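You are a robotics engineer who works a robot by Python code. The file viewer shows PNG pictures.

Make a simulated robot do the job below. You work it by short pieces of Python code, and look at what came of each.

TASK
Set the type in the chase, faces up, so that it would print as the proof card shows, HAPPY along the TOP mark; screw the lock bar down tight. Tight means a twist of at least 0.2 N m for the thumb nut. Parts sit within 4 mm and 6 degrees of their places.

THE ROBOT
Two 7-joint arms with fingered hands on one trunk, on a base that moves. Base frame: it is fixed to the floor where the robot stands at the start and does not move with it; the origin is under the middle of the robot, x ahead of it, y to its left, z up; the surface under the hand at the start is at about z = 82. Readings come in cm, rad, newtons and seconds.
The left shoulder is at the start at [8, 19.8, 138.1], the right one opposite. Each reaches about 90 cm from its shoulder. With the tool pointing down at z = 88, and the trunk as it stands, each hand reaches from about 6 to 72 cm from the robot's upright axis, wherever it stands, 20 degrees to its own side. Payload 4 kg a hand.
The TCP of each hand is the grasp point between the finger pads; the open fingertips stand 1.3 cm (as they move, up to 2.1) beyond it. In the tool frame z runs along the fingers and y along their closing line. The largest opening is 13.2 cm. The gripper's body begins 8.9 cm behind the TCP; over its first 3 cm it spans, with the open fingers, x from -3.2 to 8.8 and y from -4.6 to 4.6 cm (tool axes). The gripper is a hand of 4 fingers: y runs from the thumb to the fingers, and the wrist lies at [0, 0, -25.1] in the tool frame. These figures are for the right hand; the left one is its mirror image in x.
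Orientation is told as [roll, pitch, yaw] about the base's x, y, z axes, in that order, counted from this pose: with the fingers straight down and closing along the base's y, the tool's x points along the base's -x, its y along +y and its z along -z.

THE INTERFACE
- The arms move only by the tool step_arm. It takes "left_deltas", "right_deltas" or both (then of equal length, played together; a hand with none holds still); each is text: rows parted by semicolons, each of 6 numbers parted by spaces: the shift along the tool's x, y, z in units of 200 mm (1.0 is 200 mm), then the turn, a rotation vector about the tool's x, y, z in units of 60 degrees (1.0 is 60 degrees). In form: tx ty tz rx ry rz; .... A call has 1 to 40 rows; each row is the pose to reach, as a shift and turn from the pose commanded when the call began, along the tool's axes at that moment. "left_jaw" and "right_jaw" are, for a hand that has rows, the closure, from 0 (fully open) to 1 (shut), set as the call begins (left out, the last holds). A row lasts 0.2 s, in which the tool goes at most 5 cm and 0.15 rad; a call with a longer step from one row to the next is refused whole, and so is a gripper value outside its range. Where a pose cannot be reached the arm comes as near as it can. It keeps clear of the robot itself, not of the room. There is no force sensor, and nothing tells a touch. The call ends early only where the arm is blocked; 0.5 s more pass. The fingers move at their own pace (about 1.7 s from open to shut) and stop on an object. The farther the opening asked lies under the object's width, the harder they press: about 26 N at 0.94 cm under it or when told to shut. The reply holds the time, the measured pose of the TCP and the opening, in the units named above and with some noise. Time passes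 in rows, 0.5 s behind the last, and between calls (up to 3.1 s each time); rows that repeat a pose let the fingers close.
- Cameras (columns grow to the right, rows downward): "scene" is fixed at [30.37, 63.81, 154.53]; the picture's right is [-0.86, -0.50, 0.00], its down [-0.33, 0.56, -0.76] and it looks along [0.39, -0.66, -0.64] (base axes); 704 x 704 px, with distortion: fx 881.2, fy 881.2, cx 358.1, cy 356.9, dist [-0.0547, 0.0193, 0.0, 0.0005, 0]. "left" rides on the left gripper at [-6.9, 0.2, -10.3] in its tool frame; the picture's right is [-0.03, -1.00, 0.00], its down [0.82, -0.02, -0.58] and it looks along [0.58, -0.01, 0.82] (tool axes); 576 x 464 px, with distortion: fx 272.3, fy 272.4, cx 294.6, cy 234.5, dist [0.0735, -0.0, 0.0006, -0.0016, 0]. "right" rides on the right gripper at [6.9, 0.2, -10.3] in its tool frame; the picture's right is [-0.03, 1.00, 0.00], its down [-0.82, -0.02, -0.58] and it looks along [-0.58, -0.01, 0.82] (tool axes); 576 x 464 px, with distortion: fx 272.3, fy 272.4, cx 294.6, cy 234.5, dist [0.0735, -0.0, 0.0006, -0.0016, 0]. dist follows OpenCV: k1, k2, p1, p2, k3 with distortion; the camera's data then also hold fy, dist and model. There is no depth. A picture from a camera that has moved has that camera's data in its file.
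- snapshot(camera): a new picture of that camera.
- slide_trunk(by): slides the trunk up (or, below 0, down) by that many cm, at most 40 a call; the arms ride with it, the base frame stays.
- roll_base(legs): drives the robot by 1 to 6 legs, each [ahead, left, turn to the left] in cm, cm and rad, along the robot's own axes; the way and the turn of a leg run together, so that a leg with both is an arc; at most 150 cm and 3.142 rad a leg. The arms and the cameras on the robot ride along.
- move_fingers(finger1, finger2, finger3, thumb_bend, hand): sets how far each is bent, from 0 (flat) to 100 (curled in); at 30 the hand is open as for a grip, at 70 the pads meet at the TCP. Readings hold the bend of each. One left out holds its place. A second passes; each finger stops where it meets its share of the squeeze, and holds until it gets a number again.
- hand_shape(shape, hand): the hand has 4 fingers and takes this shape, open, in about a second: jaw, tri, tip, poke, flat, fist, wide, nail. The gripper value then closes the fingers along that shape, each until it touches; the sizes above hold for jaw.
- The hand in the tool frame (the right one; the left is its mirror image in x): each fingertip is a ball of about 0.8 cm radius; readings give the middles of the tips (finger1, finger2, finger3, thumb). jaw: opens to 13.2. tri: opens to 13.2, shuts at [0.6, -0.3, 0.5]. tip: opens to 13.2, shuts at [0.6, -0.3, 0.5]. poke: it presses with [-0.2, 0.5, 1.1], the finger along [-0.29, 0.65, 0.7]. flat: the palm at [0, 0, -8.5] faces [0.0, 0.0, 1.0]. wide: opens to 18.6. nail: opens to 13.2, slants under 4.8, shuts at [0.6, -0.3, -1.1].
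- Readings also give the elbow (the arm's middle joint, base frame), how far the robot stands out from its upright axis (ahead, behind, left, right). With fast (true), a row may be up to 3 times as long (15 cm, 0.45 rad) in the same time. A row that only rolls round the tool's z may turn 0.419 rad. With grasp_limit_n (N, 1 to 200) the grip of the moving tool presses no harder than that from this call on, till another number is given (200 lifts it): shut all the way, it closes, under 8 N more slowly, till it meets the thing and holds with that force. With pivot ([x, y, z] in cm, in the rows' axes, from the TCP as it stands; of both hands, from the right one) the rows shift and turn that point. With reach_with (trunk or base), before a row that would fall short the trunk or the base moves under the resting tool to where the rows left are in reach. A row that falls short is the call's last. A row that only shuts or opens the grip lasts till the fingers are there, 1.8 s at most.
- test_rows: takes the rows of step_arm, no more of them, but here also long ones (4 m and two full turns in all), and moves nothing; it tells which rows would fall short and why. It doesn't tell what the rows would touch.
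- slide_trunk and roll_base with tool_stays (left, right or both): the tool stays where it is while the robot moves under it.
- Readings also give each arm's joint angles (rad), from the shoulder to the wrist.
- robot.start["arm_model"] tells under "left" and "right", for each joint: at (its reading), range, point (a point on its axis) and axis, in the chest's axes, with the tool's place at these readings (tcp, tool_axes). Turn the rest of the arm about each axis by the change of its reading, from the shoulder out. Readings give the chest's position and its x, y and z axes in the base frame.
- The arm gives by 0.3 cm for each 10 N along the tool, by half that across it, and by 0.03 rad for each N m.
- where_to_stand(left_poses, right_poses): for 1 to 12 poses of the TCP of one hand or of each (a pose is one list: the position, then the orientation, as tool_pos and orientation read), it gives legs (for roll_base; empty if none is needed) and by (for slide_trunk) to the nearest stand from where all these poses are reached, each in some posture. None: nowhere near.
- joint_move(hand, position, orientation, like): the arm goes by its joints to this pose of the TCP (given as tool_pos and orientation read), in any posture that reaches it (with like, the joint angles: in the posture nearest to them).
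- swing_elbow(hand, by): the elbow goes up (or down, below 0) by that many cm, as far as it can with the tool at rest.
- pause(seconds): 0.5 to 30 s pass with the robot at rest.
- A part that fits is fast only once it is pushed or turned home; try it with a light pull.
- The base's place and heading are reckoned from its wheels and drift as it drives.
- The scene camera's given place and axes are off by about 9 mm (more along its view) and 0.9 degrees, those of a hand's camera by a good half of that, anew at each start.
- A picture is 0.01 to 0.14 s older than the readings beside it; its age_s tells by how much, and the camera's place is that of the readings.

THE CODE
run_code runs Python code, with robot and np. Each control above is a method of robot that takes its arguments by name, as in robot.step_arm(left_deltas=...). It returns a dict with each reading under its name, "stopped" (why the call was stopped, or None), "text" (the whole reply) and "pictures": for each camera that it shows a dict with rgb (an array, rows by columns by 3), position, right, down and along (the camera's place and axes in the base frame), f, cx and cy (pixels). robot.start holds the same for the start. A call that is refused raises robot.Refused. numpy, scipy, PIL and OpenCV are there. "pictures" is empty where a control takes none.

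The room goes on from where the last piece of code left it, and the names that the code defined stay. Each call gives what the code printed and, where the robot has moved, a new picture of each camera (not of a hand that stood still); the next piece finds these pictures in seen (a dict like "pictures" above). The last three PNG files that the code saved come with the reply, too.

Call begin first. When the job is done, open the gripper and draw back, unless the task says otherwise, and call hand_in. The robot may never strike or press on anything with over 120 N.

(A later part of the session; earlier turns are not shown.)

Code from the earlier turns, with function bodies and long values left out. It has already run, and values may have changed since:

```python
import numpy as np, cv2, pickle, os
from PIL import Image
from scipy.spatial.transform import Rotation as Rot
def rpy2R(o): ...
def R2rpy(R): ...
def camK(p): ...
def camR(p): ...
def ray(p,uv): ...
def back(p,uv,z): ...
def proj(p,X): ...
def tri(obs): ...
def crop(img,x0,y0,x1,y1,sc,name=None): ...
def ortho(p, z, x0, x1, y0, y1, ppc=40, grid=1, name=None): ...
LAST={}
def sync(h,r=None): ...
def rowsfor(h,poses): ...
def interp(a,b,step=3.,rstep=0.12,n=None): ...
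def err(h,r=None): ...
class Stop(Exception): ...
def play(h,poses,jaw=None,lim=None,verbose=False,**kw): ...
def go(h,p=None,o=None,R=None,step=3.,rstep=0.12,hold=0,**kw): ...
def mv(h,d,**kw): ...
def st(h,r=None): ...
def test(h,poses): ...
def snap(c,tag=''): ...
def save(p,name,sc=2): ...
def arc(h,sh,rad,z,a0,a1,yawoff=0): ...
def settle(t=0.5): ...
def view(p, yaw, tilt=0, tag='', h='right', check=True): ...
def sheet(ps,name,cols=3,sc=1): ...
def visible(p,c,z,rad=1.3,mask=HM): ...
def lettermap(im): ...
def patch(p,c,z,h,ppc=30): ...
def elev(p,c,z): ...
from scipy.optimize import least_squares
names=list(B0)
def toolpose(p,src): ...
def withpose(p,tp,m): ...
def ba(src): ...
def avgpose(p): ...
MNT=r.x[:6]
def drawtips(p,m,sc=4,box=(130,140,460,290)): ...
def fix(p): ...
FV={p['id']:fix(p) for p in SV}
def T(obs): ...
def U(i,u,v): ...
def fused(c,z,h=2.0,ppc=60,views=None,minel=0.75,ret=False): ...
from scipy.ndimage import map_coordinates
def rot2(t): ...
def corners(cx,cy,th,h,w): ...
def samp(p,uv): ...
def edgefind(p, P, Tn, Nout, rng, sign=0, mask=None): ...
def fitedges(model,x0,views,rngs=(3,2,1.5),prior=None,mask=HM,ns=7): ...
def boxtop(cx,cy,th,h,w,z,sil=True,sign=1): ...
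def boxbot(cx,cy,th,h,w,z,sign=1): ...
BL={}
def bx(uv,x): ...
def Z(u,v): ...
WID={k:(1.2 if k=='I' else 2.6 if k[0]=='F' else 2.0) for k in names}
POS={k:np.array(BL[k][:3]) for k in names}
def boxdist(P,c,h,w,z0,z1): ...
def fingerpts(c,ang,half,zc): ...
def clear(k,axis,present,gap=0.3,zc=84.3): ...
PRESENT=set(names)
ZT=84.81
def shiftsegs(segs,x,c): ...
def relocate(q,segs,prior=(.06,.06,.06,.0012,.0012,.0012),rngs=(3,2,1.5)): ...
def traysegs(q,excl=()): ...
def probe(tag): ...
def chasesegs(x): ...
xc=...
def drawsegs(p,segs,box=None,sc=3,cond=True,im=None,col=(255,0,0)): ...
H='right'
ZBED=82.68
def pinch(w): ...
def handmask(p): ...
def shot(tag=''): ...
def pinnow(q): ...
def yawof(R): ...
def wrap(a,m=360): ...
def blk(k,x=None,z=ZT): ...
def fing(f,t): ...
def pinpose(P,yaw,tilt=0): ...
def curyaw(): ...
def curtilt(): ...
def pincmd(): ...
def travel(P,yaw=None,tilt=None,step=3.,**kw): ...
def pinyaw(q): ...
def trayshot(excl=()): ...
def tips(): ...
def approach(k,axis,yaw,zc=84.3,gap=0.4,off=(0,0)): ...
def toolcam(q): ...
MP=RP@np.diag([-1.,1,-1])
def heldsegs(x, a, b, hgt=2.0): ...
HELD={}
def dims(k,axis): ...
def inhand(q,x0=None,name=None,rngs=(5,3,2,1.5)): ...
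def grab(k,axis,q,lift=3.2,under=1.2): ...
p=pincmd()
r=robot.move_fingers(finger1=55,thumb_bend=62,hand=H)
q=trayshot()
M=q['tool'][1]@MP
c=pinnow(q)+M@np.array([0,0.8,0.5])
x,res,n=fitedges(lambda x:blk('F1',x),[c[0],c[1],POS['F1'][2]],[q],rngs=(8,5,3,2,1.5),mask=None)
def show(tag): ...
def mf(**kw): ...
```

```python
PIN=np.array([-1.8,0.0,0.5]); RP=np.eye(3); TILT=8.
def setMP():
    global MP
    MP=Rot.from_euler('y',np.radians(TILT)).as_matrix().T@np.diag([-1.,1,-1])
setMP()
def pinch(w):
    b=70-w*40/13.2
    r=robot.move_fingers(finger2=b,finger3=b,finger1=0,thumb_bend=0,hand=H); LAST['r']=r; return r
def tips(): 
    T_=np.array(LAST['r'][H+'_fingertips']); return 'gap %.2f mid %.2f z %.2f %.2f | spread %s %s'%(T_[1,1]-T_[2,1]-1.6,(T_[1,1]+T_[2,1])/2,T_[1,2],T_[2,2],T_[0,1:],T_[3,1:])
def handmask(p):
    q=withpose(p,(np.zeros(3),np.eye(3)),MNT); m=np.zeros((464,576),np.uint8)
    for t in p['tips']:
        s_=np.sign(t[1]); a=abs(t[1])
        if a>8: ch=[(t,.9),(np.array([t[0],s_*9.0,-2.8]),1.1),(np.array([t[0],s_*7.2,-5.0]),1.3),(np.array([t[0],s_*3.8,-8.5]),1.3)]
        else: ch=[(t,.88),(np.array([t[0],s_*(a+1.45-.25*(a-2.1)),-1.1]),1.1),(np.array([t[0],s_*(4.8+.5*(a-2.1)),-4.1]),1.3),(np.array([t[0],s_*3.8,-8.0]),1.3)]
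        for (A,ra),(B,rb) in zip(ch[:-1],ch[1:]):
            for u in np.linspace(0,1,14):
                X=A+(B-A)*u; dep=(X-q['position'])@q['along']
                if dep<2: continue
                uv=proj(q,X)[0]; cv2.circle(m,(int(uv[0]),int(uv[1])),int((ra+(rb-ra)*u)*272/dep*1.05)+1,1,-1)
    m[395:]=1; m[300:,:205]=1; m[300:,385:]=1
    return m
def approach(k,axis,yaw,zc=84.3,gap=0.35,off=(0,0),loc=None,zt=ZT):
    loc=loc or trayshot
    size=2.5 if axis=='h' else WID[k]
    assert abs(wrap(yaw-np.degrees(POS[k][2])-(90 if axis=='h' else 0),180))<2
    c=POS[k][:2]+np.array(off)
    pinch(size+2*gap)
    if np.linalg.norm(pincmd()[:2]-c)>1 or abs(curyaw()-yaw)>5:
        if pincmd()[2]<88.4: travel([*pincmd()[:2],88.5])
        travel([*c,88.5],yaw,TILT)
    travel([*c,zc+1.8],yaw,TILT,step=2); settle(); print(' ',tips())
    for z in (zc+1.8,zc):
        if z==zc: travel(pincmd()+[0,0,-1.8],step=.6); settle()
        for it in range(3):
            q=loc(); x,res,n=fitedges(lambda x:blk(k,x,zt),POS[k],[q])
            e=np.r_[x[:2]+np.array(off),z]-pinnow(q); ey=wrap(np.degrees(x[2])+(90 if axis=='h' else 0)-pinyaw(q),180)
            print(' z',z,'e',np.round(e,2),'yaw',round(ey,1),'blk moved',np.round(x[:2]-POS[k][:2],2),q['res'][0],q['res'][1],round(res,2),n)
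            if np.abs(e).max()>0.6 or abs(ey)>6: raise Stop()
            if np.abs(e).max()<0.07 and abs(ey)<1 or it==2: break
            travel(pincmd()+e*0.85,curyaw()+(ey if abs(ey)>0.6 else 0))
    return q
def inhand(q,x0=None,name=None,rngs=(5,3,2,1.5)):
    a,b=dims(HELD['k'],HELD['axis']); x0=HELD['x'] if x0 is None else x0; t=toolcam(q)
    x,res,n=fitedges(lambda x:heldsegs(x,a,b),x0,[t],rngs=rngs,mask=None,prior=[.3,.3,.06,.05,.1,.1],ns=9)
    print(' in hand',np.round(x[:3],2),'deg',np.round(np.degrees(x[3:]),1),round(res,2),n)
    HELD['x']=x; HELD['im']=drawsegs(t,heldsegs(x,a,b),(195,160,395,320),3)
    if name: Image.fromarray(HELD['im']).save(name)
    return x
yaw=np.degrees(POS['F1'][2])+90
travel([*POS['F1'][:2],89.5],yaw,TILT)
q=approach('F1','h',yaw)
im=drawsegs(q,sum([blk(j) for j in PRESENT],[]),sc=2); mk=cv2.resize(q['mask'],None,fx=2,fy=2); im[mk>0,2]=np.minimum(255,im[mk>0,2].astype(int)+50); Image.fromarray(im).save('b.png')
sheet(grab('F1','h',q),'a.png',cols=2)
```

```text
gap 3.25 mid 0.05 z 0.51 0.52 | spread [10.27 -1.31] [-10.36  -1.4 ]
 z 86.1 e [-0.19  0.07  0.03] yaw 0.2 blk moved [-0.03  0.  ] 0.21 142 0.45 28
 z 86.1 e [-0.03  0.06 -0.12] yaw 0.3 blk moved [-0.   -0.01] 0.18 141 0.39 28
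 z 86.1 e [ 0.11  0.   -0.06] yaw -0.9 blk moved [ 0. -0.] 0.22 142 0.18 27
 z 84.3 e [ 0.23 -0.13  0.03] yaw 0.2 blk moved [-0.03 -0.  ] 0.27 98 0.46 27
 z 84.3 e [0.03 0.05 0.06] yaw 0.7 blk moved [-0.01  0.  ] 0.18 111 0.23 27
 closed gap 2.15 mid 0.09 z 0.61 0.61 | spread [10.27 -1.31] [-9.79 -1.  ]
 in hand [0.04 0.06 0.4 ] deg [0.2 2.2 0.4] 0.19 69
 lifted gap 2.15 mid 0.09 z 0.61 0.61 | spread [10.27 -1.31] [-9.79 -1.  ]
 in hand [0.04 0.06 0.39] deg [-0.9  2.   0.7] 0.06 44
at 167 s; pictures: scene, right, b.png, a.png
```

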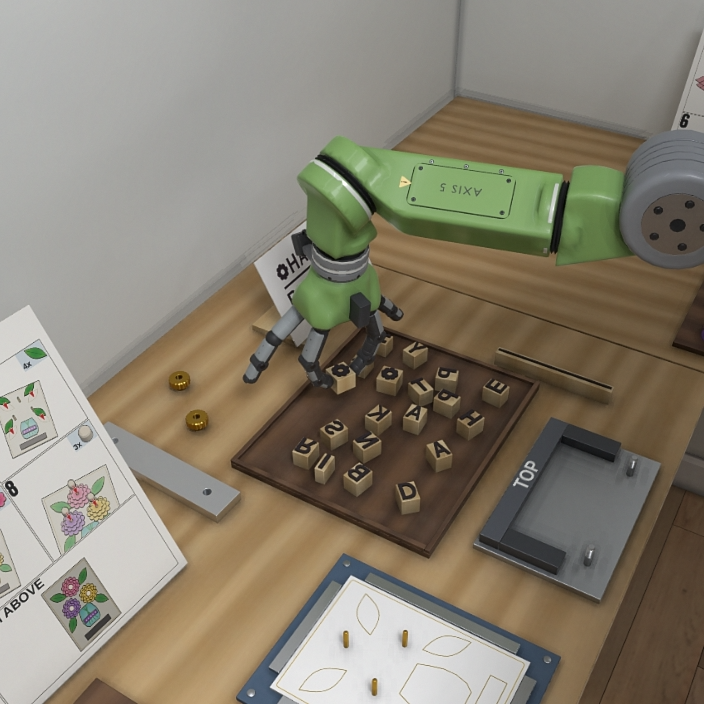

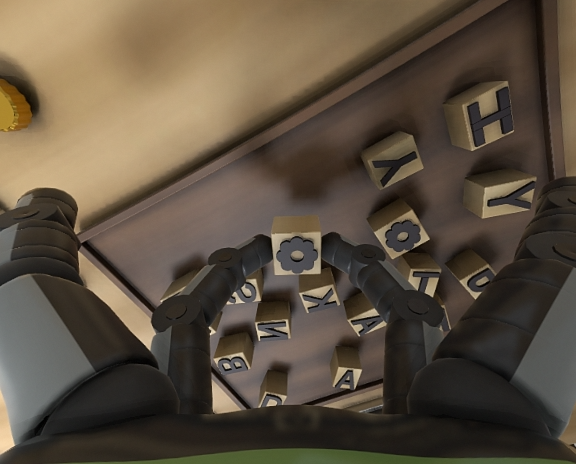

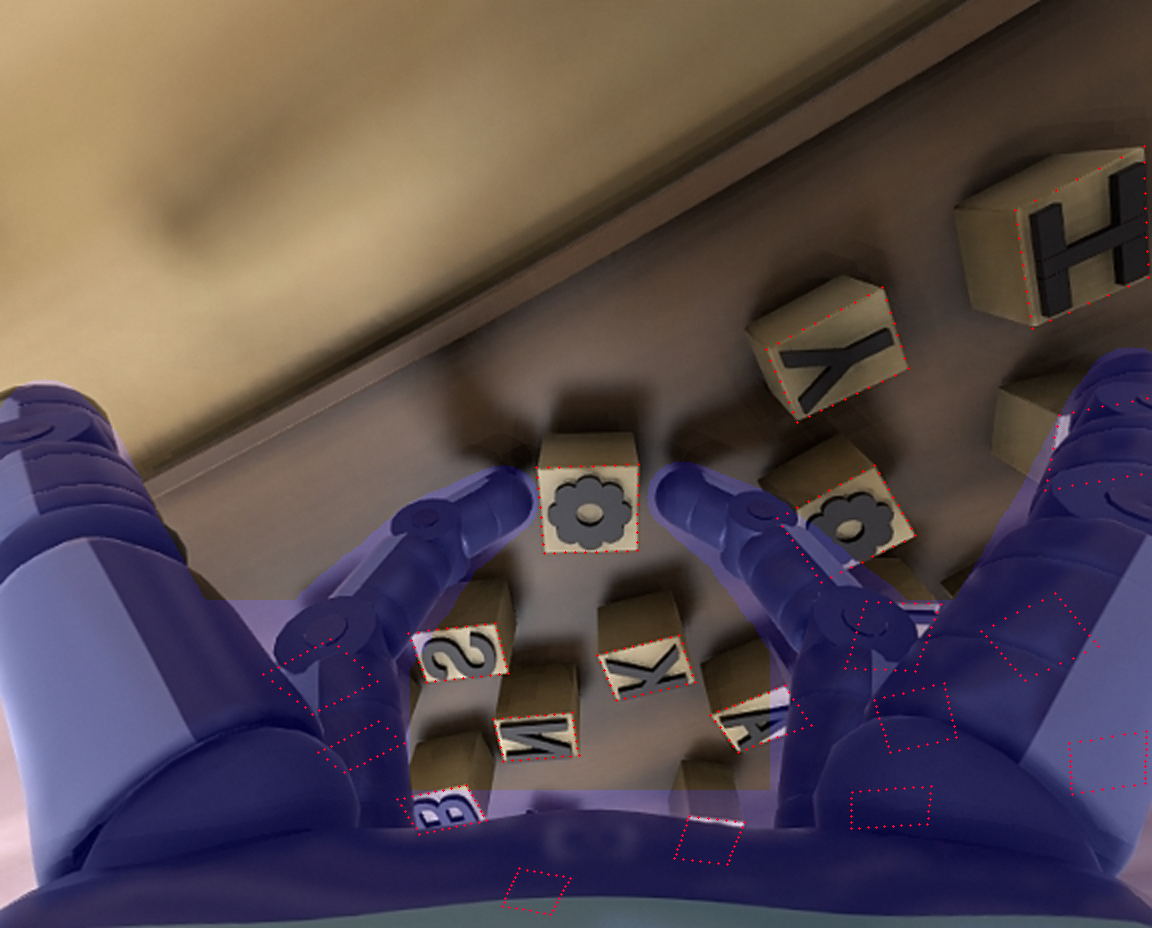

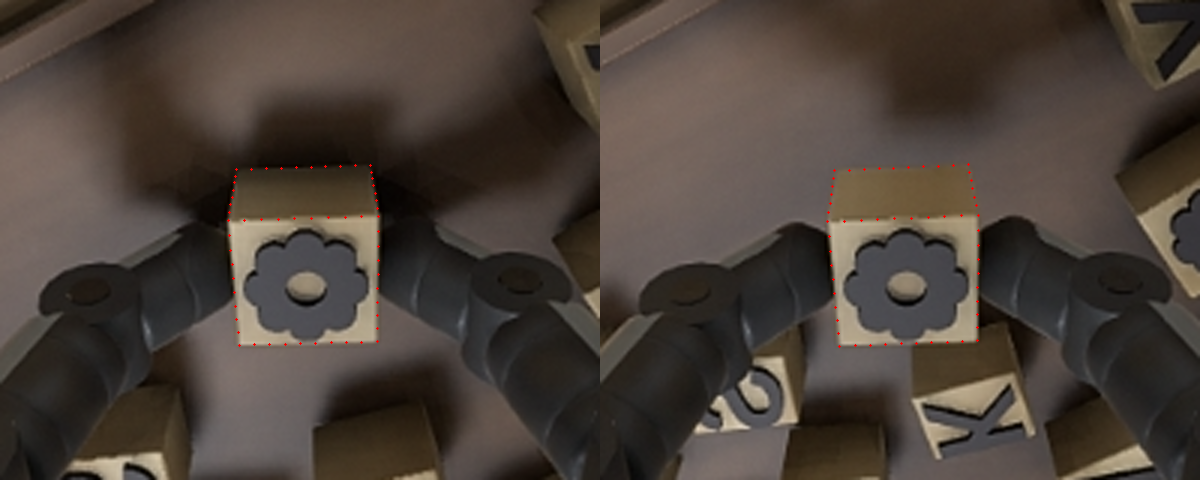

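```python
def edgefind(p,P,Tn,Nout,rng,sign=0,mask=None):
    uv=proj(p,P); t=proj(p,P+0.01*Tn)-uv; t/=np.linalg.norm(t,axis=1,keepdims=True); n=np.c_[-t[:,1],t[:,0]]
    o=proj(p,P+0.01*Nout)-uv; n*=np.sign((n*o).sum(1))[:,None]
    s_=np.arange(-rng,rng+.01,.25); Q=uv[:,None]+s_[None,:,None]*n[:,None]
    a=samp(p,Q+.5*n[:,None]); b=samp(p,Q-.5*n[:,None])
    if sign==0: g=np.linalg.norm(a-b,axis=-1)
    elif sign==1: g=np.maximum((b-a)[...,:2].mean(-1)*1.7,(b-a)@np.array([.5,.5,-1.])*2.5)
    else: g=(a-b)[...,:2].mean(-1)*1.7
    j=g.argmax(1); ok=(j>0)&(j<len(s_)-1); j=np.clip(j,1,len(s_)-2); I=np.arange(len(j))
    den=g[I,j-1]-2*g[I,j]+g[I,j+1]; d=np.where(den<-1e-6,.5*(g[I,j-1]-g[I,j+1])/np.minimum(den,-1e-6),0)
    e=uv+(s_[j]+.25*d)[:,None]*n
    Hh,W=p['rgb'].shape[:2]
    ok&=(uv[:,0]>2)&(uv[:,0]<W-3)&(uv[:,1]>2)&(uv[:,1]<Hh-3)&(g[I,j]>14)
    if mask is not None: ok&=mask[np.clip(uv[:,1].astype(int),0,Hh-1),np.clip(uv[:,0].astype(int),0,W-1)]==0
    return e,n,ok
SET={}; WID['rule']=15.2; HGT=lambda k:1.2 if k=='rule' else 2.52
ZC=ZBED+2.0
def blk(k,x=None,z=ZT): 
    x=POS[k] if x is None else x
    return boxtop(*x[:3],HGT(k),WID[k],z,sil=False)
def hull(m,q,P,pad=3):
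    if ((P-q['position'])@camR(q)[:,2]).min()<1: return
    uv=proj(q,P)
    if np.abs(uv).max()>3000: return
    h=cv2.convexHull(uv.astype(np.float32)).astype(np.int32); cv2.fillConvexPoly(m,h,1); cv2.polylines(m,[h],True,1,2*pad)
def boxpts(k,x,z0,z1):
    C=corners(*x[:3],HGT(k),WID[k]); return np.r_[np.c_[C,np.full(4,z0)],np.c_[C,np.full(4,z1)]]
def heldpts():
    a,b=dims(HELD['k'],HELD['axis']); x=HELD['x']; Rm=MP@Rot.from_rotvec(x[3:6]).as_matrix(); c=PIN+MP@x[:3]
    return np.array([c+Rm@np.array([u*a/2,v*b/2,w]) for w in(0,-2.) for u,v in((1,1),(-1,1),(-1,-1),(1,-1))])
def chaseshot():
    q=shot(); m0=q['mask']; m=m0.copy()
    if HELD.get('k'): hull(m,toolcam(q),heldpts()); m0=m.copy()
    for k,x in SET.items(): hull(m,q,boxpts(k,x,ZBED,ZC+.1),5)
    q['mask']=m; q=relocate(q,chasesegs(xc),rngs=(5,3,2,1.5)); q['mask']=m0; return q
def heldworld(q):
    P=heldpts()@q['tool'][1].T+q['tool'][0]
    M=q['tool'][1]@MP@Rot.from_rotvec(HELD['x'][3:]).as_matrix()
    th=np.degrees(np.arctan2(M[1,0],M[0,0]))+np.round(HELD['up']/90)*90
    return P[4:].mean(0),P[4:,2].min(),wrap(th),np.degrees(np.arccos(M[2,2])),P[:4].mean(0)
YC=xc[1]; XI=xc[0]
ROW1=['F1','H1','A1','P2','P1','Y2','F2']; ROW2=['B','I','R','T','H2','D','A2','Y1']
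def rowy(row,gap=0.03,y0=None):
    y=(YC-7.8 if y0 is None else y0); out={}
    for k in row: out[k]=y+gap+WID[k]/2; y+=gap+WID[k]
    return out
Y1=rowy(ROW1); print(Y1)
travel([*pincmd()[:2],89]); travel([43.7,Y1['F1']+.35,89],90); travel([43.7,Y1['F1']+.35,85.9],step=1.5); settle()
q=chaseshot(); inhand(q); print(pinnow(q)-pincmd(),q['res'],heldworld(q))
im=drawsegs(q,chasesegs(xc),sc=2); Image.fromarray(drawsegs(toolcam(q),heldsegs(HELD['x'],*dims('F1','h')),sc=2,im=im,col=(0,255,0))).save('a.png')
```

```text
{'F1': np.float64(-7.822312120954787), 'H1': np.float64(-5.492312120954786), 'A1': np.float64(-3.4623121209547856), 'P2': np.float64(-1.4323121209547862), 'P1': np.float64(0.5976878790452138), 'Y2': np.float64(2.6276878790452134), 'F2': np.float64(4.9576878790452135)}
 in hand [0.05 0.07 0.35] deg [-0.8  1.6  0.2] 0.17 60
[0.031 0.064 0.142] (np.float64(0.24), 62) (array([43.697, -7.415, 84.393]), np.float64(84.33801104878592), np.float64(0.15724208051540245), np.float64(1.7853092057333888), array([43.663, -7.362, 86.392]))
at 172 s; pictures: scene, right, a.png
```

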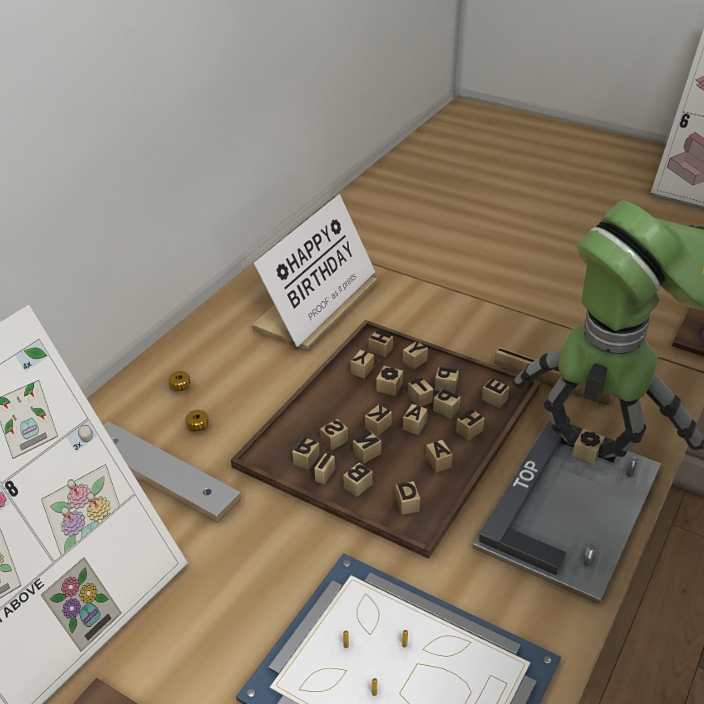

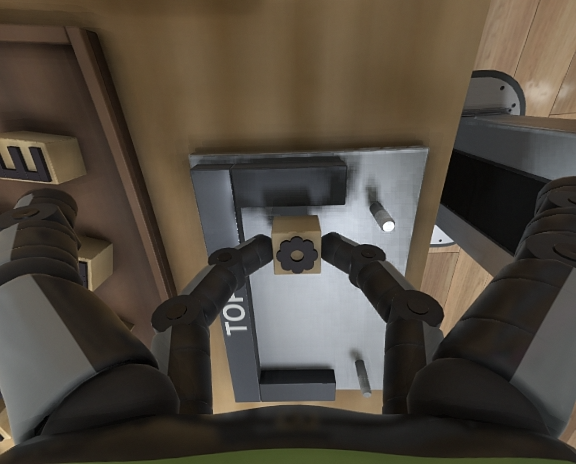

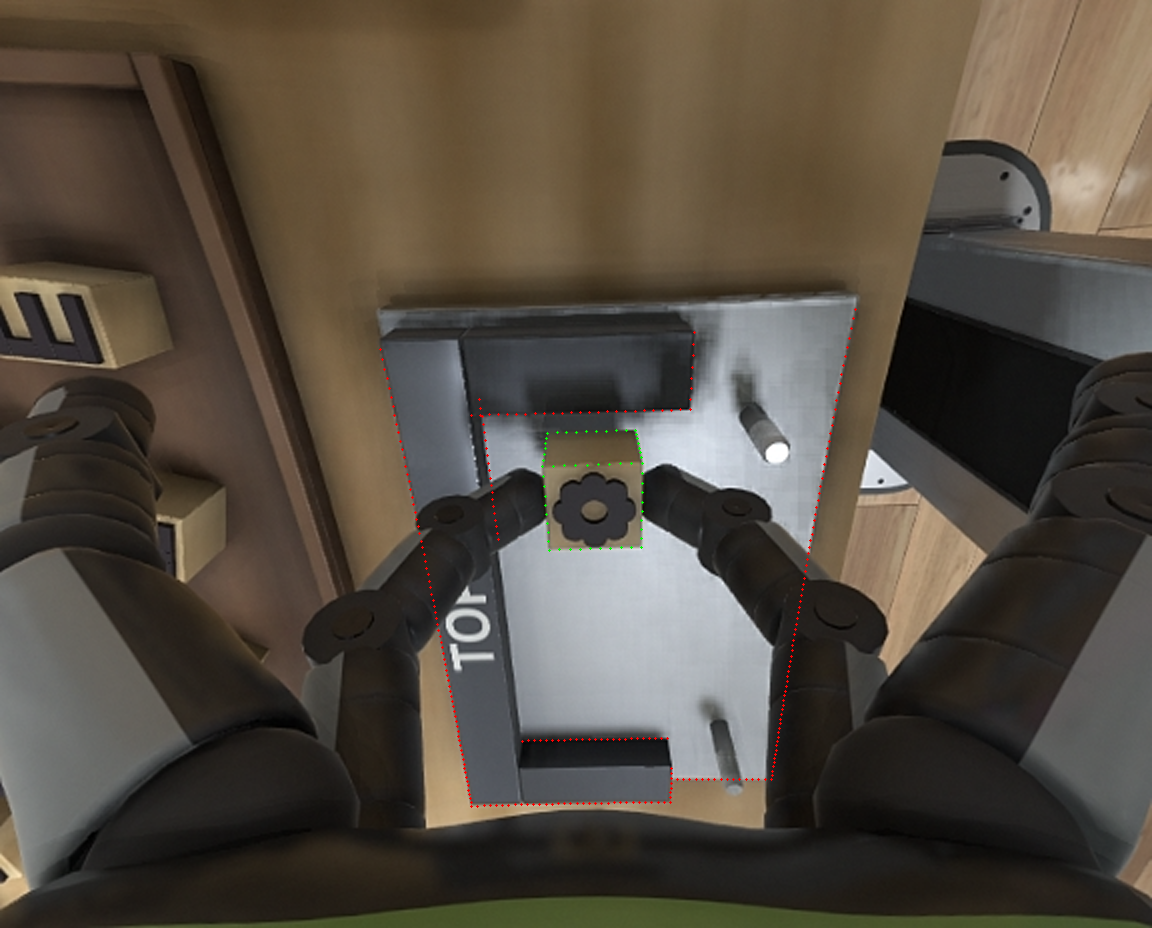

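```python
def servo(tgt,th=0,zb=None,tol=0.05,n=3,loc=None,gain=0.85,fit=True):
    loc=loc or chaseshot
    for it in range(n):
        q=loc()
        if fit: inhand(q,rngs=(3,2,1.5))
        c,zl,t,tilt,top=heldworld(q)
        e=np.r_[np.array(tgt)-(c[:2]+top[:2])/2,zb-c[2]]; ey=wrap(th-t)
        print('  servo e',np.round(e,2),'yaw',round(ey,1),'tilt',round(tilt,1),'vis-cmd',np.round(pinnow(q)-pincmd(),2),q['res'][0],q['res'][1])
        if np.abs(e).max()>0.8 or abs(ey)>8: raise Stop()
        if (np.abs(e[:2]).max()<tol and abs(e[2])<0.1 and abs(ey)<0.7) or it==n-1: return q,e
        travel(pincmd()+e*gain,curyaw()+(ey if abs(ey)>0.4 else 0),step=.3)
def measure(q,keys=None,pr=True):
    for k in keys or SET:
        x=SET[k]
        if not visible(q,x,ZC,0.5,q['mask']): continue
        x2,res,n=fitedges(lambda x:blk(k,x,ZC),x,[q],rngs=(3,2,1.5),prior=[.3,.3,.1])
        if n>=14:
            if pr: print('  ',k,np.round(x2[:2],2),round(np.degrees(x2[2]),1),'d',np.round(x2[:2]-x[:2],2),round(res,2),n)
            SET[k]=x2
def release(gap=0.28,up=3.2,store=None):
    k=HELD['k']; q=HELD['q']; c,zl,t,tilt,top=heldworld(q)
    size=dims(k,HELD['axis'])[1]
    pinch(size+2*gap); settle(); print(' open',tips())
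    (SET if store is None else store)[k]=np.r_[(c[:2]+top[:2])/2,np.radians(t)]; HELD['k']=None
    travel(pincmd()+[0,0,up],step=.6); settle()
def place(x,y,side=0.35,th=0,yaw=90,zfloor=ZBED,loc=None,carry=True):
    zoff=2.0-HELD['x'][2]
    if carry:
        travel([*pincmd()[:2],88.5]); travel([x,y+side,88.5],yaw); travel([x,y+side,zfloor+2.5+zoff],step=1.5); settle()
    servo([x,y+side],th,zfloor+2.5,tol=0.1,n=2,loc=loc)
    travel(pincmd()+[0,0,-2.3],step=.5); settle()
    q,e=servo([x,y+side],th,zfloor+.2,tol=0.1,n=2,loc=loc)
    travel(pincmd()+e+[0,-side*.8,0],step=.15)
    q,e=servo([x,y],th,zfloor+.2,n=3,loc=loc)
    travel(pincmd()+[0,0,e[2]-.2],step=.1); settle()
    q=(loc or chaseshot)(); inhand(q,rngs=(3,2,1.5)); print(' down',heldworld(q)); HELD['q']=q
    return q
travel(pincmd()+[0,0,.8]); settle()
q=place(43.7,Y1['F1']+.02,carry=False); im0=crop(q['rgb'],170,110,420,330,3)
release(); q=chaseshot(); measure(q)
sheet([im0,drawsegs(q,sum([blk(k,x,ZC) for k,x in SET.items()],[]),(170,110,420,330),3)],'a.png',cols=2)
```

```text
in hand [0.05 0.07 0.34] deg [-1.   1.6  0.3] 0.17 60
  servo e [-0.03 -0.06  0.03] yaw -0.3 tilt 1.9 vis-cmd [0.08 0.06 0.1 ] 0.23 68
 in hand [0.1  0.07 0.27] deg [-1.6 -3.4  0.6] 0.22 61
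  servo e [-0.08 -0.13  0.14] yaw -0.7 tilt 3.8 vis-cmd [ 0.12 -0.01  0.07] 0.19 41
 in hand [0.11 0.07 0.22] deg [-1.  -1.8  1.2] 0.23 60
  servo e [-0.04 -0.06  0.16] yaw -1.0 tilt 2.1 vis-cmd [ 0.16  0.04 -0.02] 0.22 39
 in hand [-0.05  0.07  0.43] deg [-5.5 -3.8 -0. ] 0.18 54
  servo e [ 0.02 -0.01 -0.21] yaw 0.4 tilt 6.8 vis-cmd [ 0.06  0.1  -0.04] 0.17 40
 in hand [0.01 0.1  0.53] deg [-6.2 -7.6 -1.4] 0.29 60
  servo e [-0.05  0.08 -0.27] yaw 1.1 tilt 10.7 vis-cmd [ 0.12 -0.1   0.08] 0.2 42
 in hand [-0.04  0.07  0.57] deg [ -9.  -14.3  -2.2] 0.28 55
  servo e [-0.06 -0.12 -0.13] yaw 0.3 tilt 17.4 vis-cmd [ 0.1  -0.04  0.07] 0.18 38
 in hand [0.07 0.05 0.55] deg [ -4.9 -11.4  -1.2] 0.18 52
 down (array([43.762, -7.327, 82.698]), np.float64(82.33342552779919), np.float64(-0.25808064959085186), np.float64(12.378964882055158), array([43.584, -7.717, 84.651]))
 open gap 3.10 mid 0.07 z 0.53 0.52 | spread [10.27 -1.31] [-10.32  -1.33]
   F1 [43.56 -7.62] 1.0 d [-0.11 -0.09] 0.18 31
at 183 s; pictures: scene, right, a.png
```

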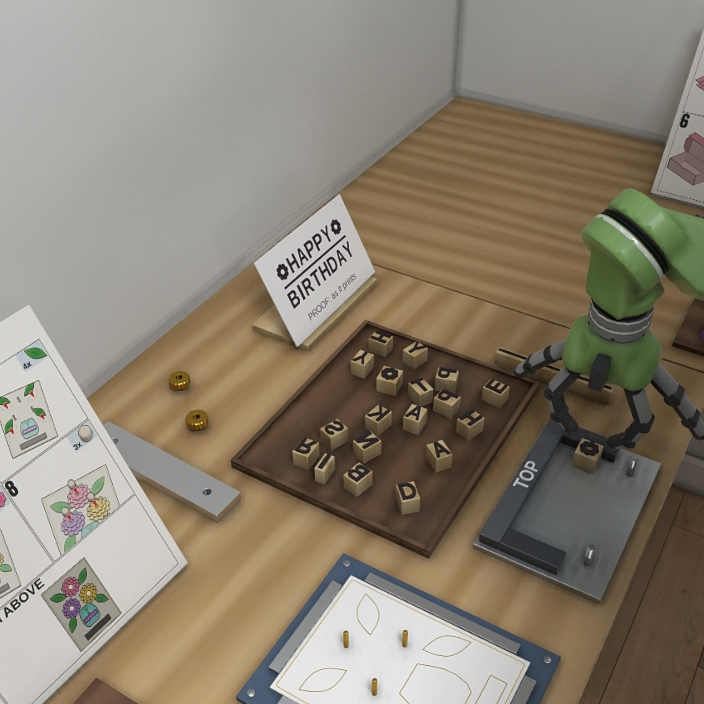

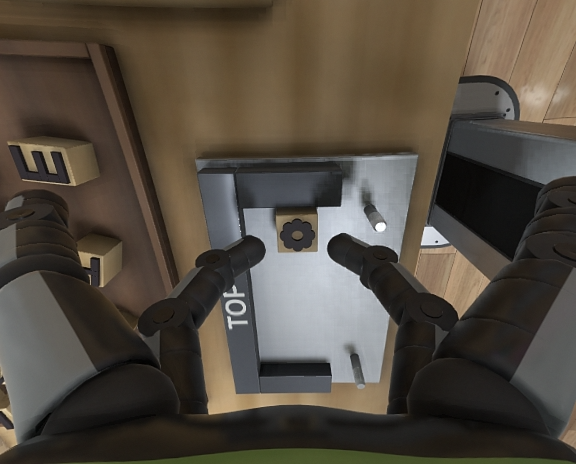

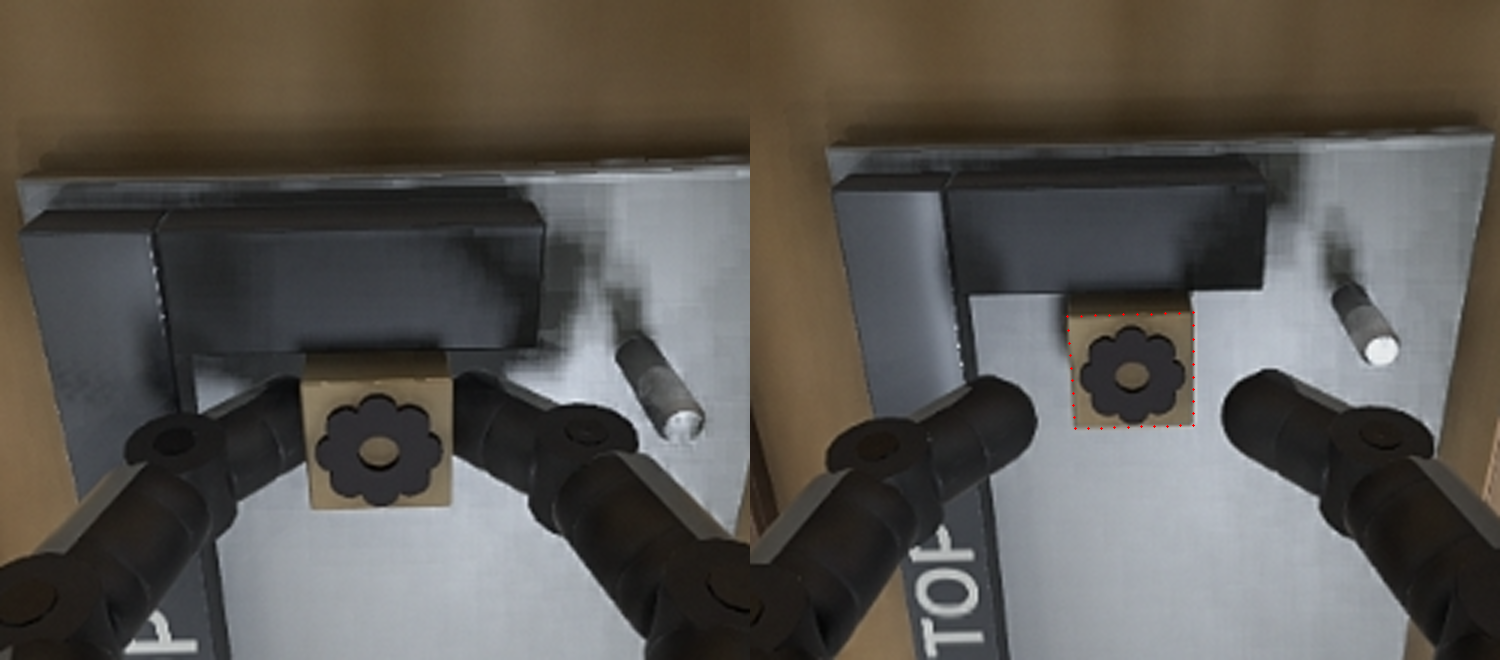

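```python
def relocate(q,segs,prior=(.06,.06,.06,.0012,.0012,.0012),rngs=(3,2,1.5),ns=7):
    c=q['tool'][0]
    x,res,n=fitedges(lambda x:shiftsegs(segs,x,c),np.zeros(6),[q],prior=np.array(prior),rngs=rngs,ns=ns)
    Ri=Rot.from_rotvec(-x[3:]).as_matrix(); tp_=(c-Ri@x[:3],Ri@q['tool'][1])
    q2=withpose(q,tp_,MNT); q2['tool']=tp_; q2['res']=(round(res,2),n); return q2
def chaseshot():
    q=shot(); m0=q['mask']; m=m0.copy()
    if HELD.get('k'): hull(m,toolcam(q),heldpts()); m0=m.copy()
    for k,x in SET.items(): hull(m,q,boxpts(k,x,ZBED,ZC+.1),5)
    q['mask']=m; q=relocate(q,chasesegs(xc)+traysegs(q),rngs=(4,3,2,1.5),ns=13); q['mask']=m0; return q
def intop(q):
    a,b=dims(HELD['k'],HELD['axis']); x0=HELD['x']; t=toolcam(q)
    full=lambda u:np.array([u[0],u[1],x0[2],x0[3],x0[4],u[2]])
    u,res,n=fitedges(lambda u:heldsegs(full(u),a,b)[:4],x0[[0,1,5]],[t],rngs=(2.5,1.5),mask=None,prior=[.2,.2,.05],ns=9)
    HELD['x']=full(u); HELD['im']=drawsegs(t,heldsegs(HELD['x'],a,b)[:4],(170,110,420,330),3)
    return np.round(np.r_[u[:2],np.degrees(u[2])],2),round(res,2),n
def servo(tgt,th=0,zb=None,tol=0.05,n=3,loc=None,gain=0.85):
    loc=loc or chaseshot
    for it in range(n):
        q=loc(); u=intop(q)
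        c,zl,t,tilt,top=heldworld(q)
        e=np.r_[np.array(tgt)-(c[:2]+top[:2])/2,zb-c[2]]; ey=wrap(th-t)
        print('  servo e',np.round(e,2),'yaw',round(ey,1),'vis-cmd',np.round(pinnow(q)-pincmd(),2),q['res'][0],q['res'][1],'held',*u)
        if np.abs(e).max()>0.8 or abs(ey)>8: raise Stop()
        if (np.abs(e[:2]).max()<tol and abs(e[2])<0.1 and abs(ey)<0.7) or it==n-1: return q,e
        travel(pincmd()+e*gain,curyaw()+(ey if abs(ey)>0.4 else 0),step=.3)
def place(x,y,side=0.35,th=0,yaw=90,zfloor=ZBED,loc=None,carry=True):
    zoff=2.0-HELD['x'][2]
    if carry:
        travel([*pincmd()[:2],88.5]); travel([x,y+side,88.5],yaw); travel([x,y+side,zfloor+2.5+zoff],step=1.5); settle()
    servo([x,y+side],th,zfloor+2.5,tol=0.1,n=2,loc=loc)
    travel(pincmd()+[0,0,-2.3],step=.5); settle()
    if side:
        q,e=servo([x,y+side],th,zfloor+.2,tol=0.1,n=1,loc=loc)
        travel(pincmd()+e+[0,-side,0],step=.12)
    q,e=servo([x,y],th,zfloor+.2,n=3,loc=loc)
    travel(pincmd()+[0,0,e[2]-.2],step=.1); settle()
    q=(loc or chaseshot)(); u=intop(q); w=heldworld(q); print(' down',np.round(w[0],2),round(w[2],1),*u); HELD['q']=q
    return q
def setsegs(): return sum([blk(k,x,ZC) for k,x in SET.items()],[])
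q=approach('H1','h',np.degrees(POS['H1'][2])+90); ims=[drawsegs(q,blk('H1'),(195,160,395,320),3)]
sheet(ims+grab('H1','h',q),'a.png',cols=3); print(HELD['up'])
```

```text
gap 3.38 mid 0.04 z 0.44 0.52 | spread [10.27 -1.31] [-10.12  -1.12]
 z 86.1 e [ 0.01  0.06 -0.04] yaw -0.8 blk moved [-0.01  0.01] 0.22 209 0.36 21
 z 84.3 e [-0.04  0.01 -0.03] yaw 0.5 blk moved [0.01 0.01] 0.2 186 0.19 21
 closed gap 2.24 mid 0.14 z 0.51 0.64 | spread [10.27 -1.31] [-10.3   -1.34]
 in hand [0.05 0.1  0.47] deg [0.5 0.7 0.1] 0.16 61
 lifted gap 2.24 mid 0.14 z 0.51 0.64 | spread [10.27 -1.31] [-10.3   -1.34]
 in hand [0.01 0.1  0.45] deg [-4.3  6.6 -0.5] 0.2 30
-89.97425323537274
at 194 s; pictures: scene, right, a.png
```

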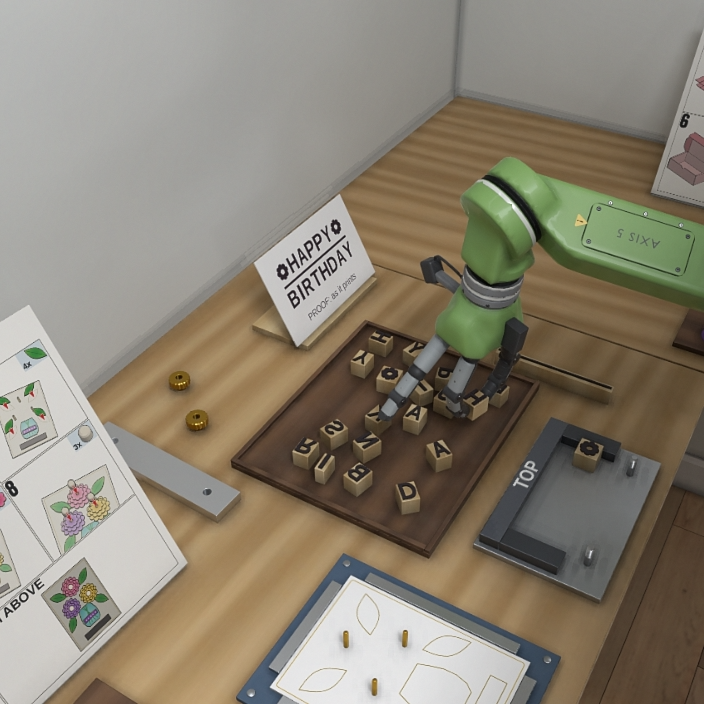

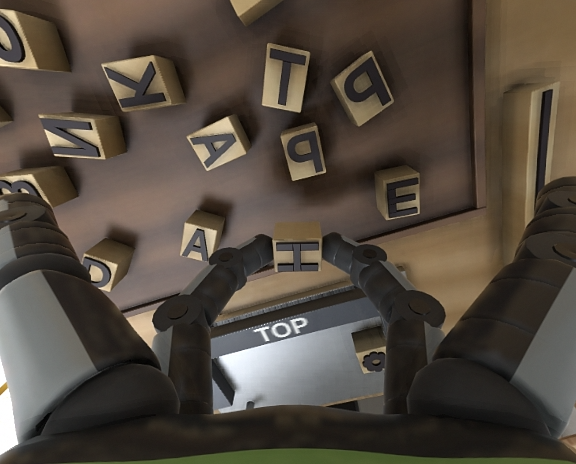

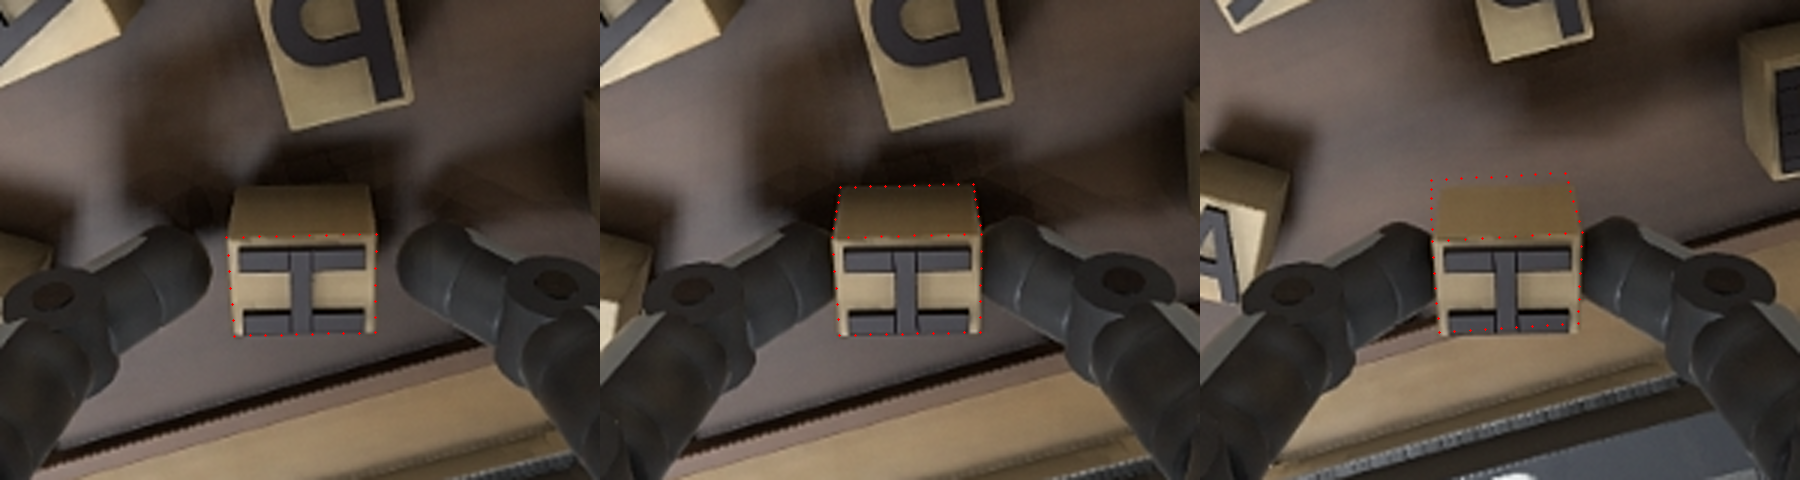

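```python
def grab(k,axis,q,lift=3.2,under=1.2,zt=ZT):
    size=2.5 if axis=='h' else WID[k]
    M=(q['tool'][1]@MP); x0=np.r_[M.T@(np.r_[POS[k][:2],zt]-pinnow(q)),0,0,0]
    pinch(max(size-under,0.15)); settle(); print(' closed',tips())
    HELD.update(k=k,axis=axis,x=x0,up=wrap(np.degrees(POS[k][2])-pinyaw(q))); PRESENT.discard(k)
    inhand(shot(),rngs=(4,2.5,1.5)); im0=HELD['im']
    if np.abs(HELD['x'][3:5]).max()<np.radians(3.5): HELD['x'][3:5]=0
    travel(pincmd()+[0,0,lift],step=.8); settle(); q=shot(); print(' lifted',tips(),intop(q))
    return [im0,drawsegs(toolcam(q),heldsegs(HELD['x'],*dims(k,axis)),(195,160,395,320),3)]
HELD['x']=np.array([0.05,0.1,0.47,0,0,0])
def setdown(k,x,y,side=0.4,yaw=90,th=0):
    q=place(x,y,side,th=th,yaw=yaw); im0=HELD['im']
    release(); q=chaseshot(); measure(q)
    return [im0,drawsegs(q,setsegs(),(170,110,420,330),3)]
sheet(setdown('H1',43.65,Y1['H1'],side=0.55),'a.png',cols=2)
```

```text
servo e [ 0.18  0.07 -0.09] yaw 0.4 vis-cmd [-0.07 -0.09  0.09] 0.23 118 held [ 0.02  0.1  -0.47] 0.14 25
  servo e [ 0.05  0.06 -0.06] yaw 0.2 vis-cmd [-0.1  -0.14  0.14] 0.24 123 held [ 0.02  0.1  -0.49] 0.14 25
  servo e [-0.03  0.04  0.  ] yaw -0.8 vis-cmd [-0.02 -0.15  0.07] 0.18 100 held [0.06 0.1  0.28] 0.15 29
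  servo e [-0.01 -0.08  0.04] yaw -0.6 vis-cmd [-0.01 -0.13  0.03] 0.19 93 held [0.11 0.1  0.04] 0.14 30
  servo e [ 0.1  -0.06  0.07] yaw 0.1 vis-cmd [-0.11 -0.1  -0.03] 0.22 88 held [ 0.13  0.1  -0.16] 0.13 28
  servo e [ 0.06 -0.06  0.06] yaw 0.3 vis-cmd [-0.14 -0.05 -0.07] 0.2 89 held [ 0.13  0.11 -0.31] 0.15 28
 down [43.7  -5.4  82.81] 0.7 [0.15 0.11 0.27] 0.06 29
 open gap 3.27 mid -0.02 z 0.45 0.45 | spread [10.27 -1.31] [-10.41  -1.37]
   F1 [43.59 -7.55] -0.6 d [0.02 0.06] 0.1 24
   H1 [43.71 -5.37] 0.7 d [0.01 0.05] 0.22 25
at 209 s; pictures: scene, right, a.png
```

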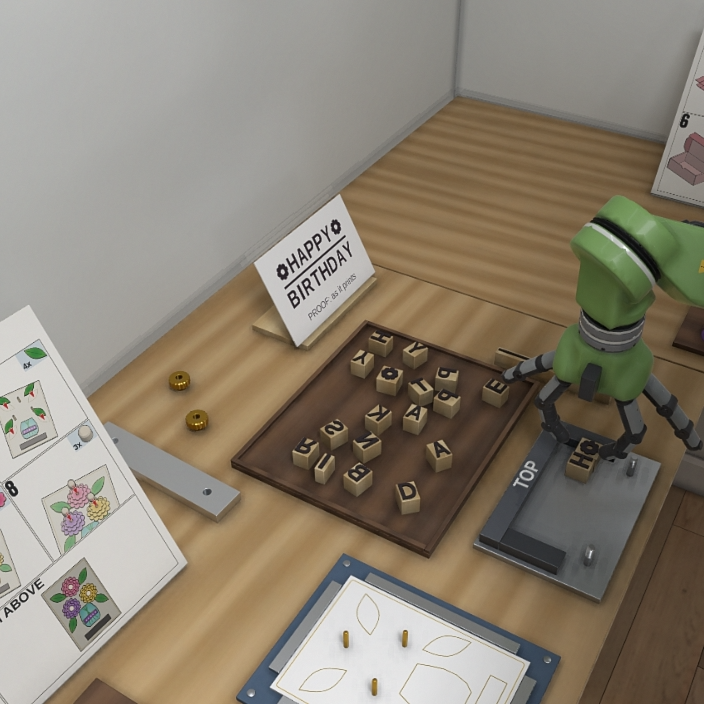

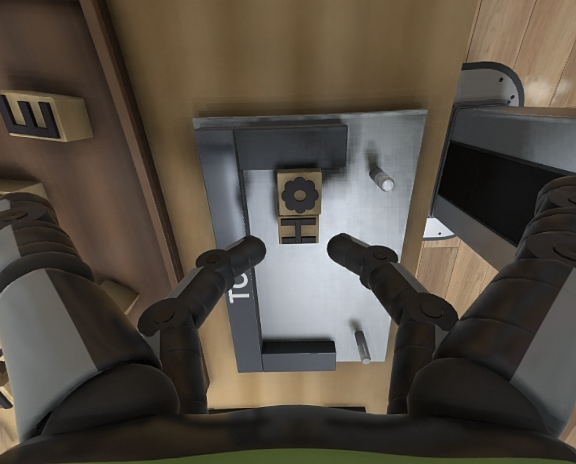

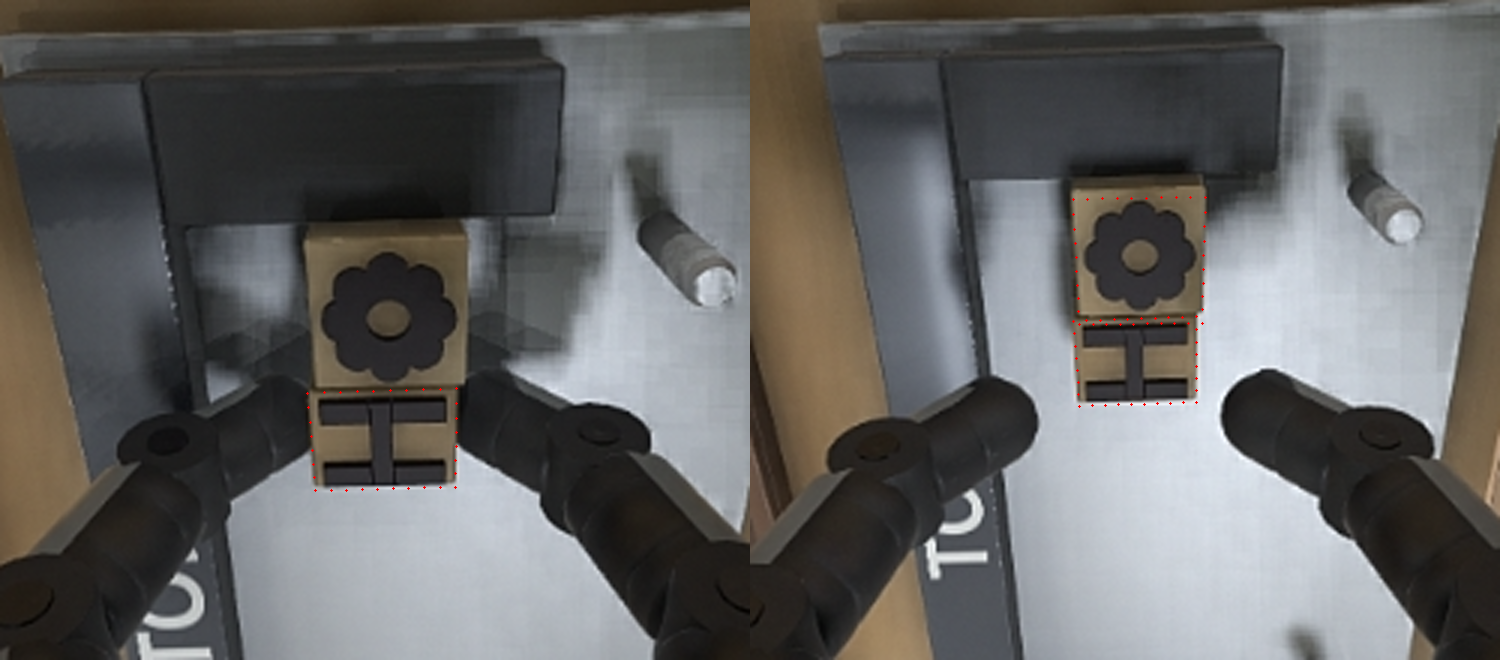

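```python
from scipy.optimize import minimize
POS0={k:np.array(BL[k][:3]) for k in names}; POS0['F1'][2]+=np.pi/2
def grid(k,inset=0.04,d=0.04):
    u=np.arange(-1.25+inset,1.25-inset+1e-6,d); v=np.arange(-WID[k]/2+inset,WID[k]/2-inset+1e-6,d); u-=u.mean(); v-=v.mean()
    Uu,Vv=np.meshgrid(u,v,indexing='ij'); return np.c_[Uu.ravel(),Vv.ravel()],Uu.shape
def feat(p,uv):
    if 'ft' not in p:
        f=cv2.GaussianBlur(p['rgb'].astype(np.float32),(0,0),0.6); p['ft']=(f[...,0]*.75+f[...,1]*.25-f[...,2]*.7)
    return map_coordinates(p['ft'],[uv[:,1],uv[:,0]],order=1,mode='nearest')
def nrm(a): a=a-a.mean(); return a/(np.linalg.norm(a)+1e-9)
DZ=0.09; TPL={}
for k in names:
    G,shp=grid(k); x=POS0[k]; P=np.c_[x[:2]+G@rot2(x[2]).T,np.full(len(G),ZT+DZ)]
    vs=sorted([p for p in FV.values() if visible(p,x,ZT,1.5)],key=lambda p:-elev(p,x,ZT)[0])[:4]
    TPL[k]=(G,shp,nrm(np.mean([nrm(feat(p,proj(p,P))) for p in vs],0)))
def lfit(q,k,x0,z,search=0.0):
    G,shp,T_=TPL[k]
    def pts(x): return np.c_[x[:2]+G@rot2(x[2]).T,np.full(len(G),z+DZ)]
    x0=np.array(x0,float); uv=proj(q,pts(x0)); ok=(uv[:,0]>1)&(uv[:,0]<q['rgb'].shape[1]-2)&(uv[:,1]>1)&(uv[:,1]<q['rgb'].shape[0]-2)
    if q.get('mask') is not None and q['cam']!='scene': ok&=q['mask'][np.clip(uv[:,1].astype(int),0,463),np.clip(uv[:,0].astype(int),0,575)]==0
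    if ok.mean()<0.6: return x0,0
    Tn=nrm(T_[ok]); f=lambda x:nrm(feat(q,proj(q,pts(x)[ok])))-Tn
    if search:
        g=np.arange(-search,search+.01,.1); c=[x0+[a,b,t] for a in g for b in g for t in(-.1,0,.1)]; x0=min(c,key=lambda x:(f(x)**2).sum())
    r=least_squares(f,x0,x_scale=[.1,.1,.05],diff_step=None,jac=lambda x:np.array([(f(x+d)-f(x-d))/(2*d.sum()) for d in np.diag([.02,.02,.015])]).T)
    return r.x,1-(r.fun**2).sum()/2
def measure(q,keys=None,pr=True,search=0.2):
    for k in keys or list(SET):
        if k=='rule': continue
        x=SET[k]; x2,c=lfit(q,k,x,ZC,search)
        if c>0.7: SET[k]=x2
        if pr and c>0: print('  ',k,np.round(x2[:2],2),round(np.degrees(x2[2]),1),'d',np.round(x2[:2]-x[:2],2),'ncc',round(c,2))
def intop(q):
    # letter fit in the level pinch frame
    k=HELD['k']; x0=HELD['x']; t=dict(q); t['mask']=None; t.pop('ft',None)
    t=withpose(t,(-MP.T@PIN,MP.T),MNT); up=np.radians(np.round(HELD['up']/90)*90)
    u,c=lfit(t,k,[x0[0],x0[1],x0[5]+up],x0[2])
    if c>0.7: HELD['x']=np.array([u[0],u[1],x0[2],x0[3],x0[4],u[2]-up])
    HELD['im']=drawsegs(toolcam(q),heldsegs(HELD['x'],*dims(k,HELD['axis']))[:4],(170,110,420,330),3)
    return np.round(np.r_[u[:2],np.degrees(u[2]-up)],2),round(c,2)
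measure(q:=chaseshot())
ims=[drawsegs(q,setsegs(),(200,130,400,290),4)]
travel([43.7,-3.5,89],90,20); settle(); measure(q:=chaseshot()); ims.append(drawsegs(q,setsegs(),(200,130,400,290),4))
sheet(ims,'a.png',cols=2)
```

```text
F1 [43.58 -7.72] -0.7 d [-0.   -0.16] ncc 0.97
   H1 [43.72 -5.4 ] 0.8 d [ 0.01 -0.03] ncc 0.97
   F1 [43.59 -7.74] -0.2 d [ 0.   -0.02] ncc 0.98
   H1 [43.74 -5.42] 0.0 d [ 0.02 -0.02] ncc 0.98
at 210 s; pictures: scene, right, a.png
```

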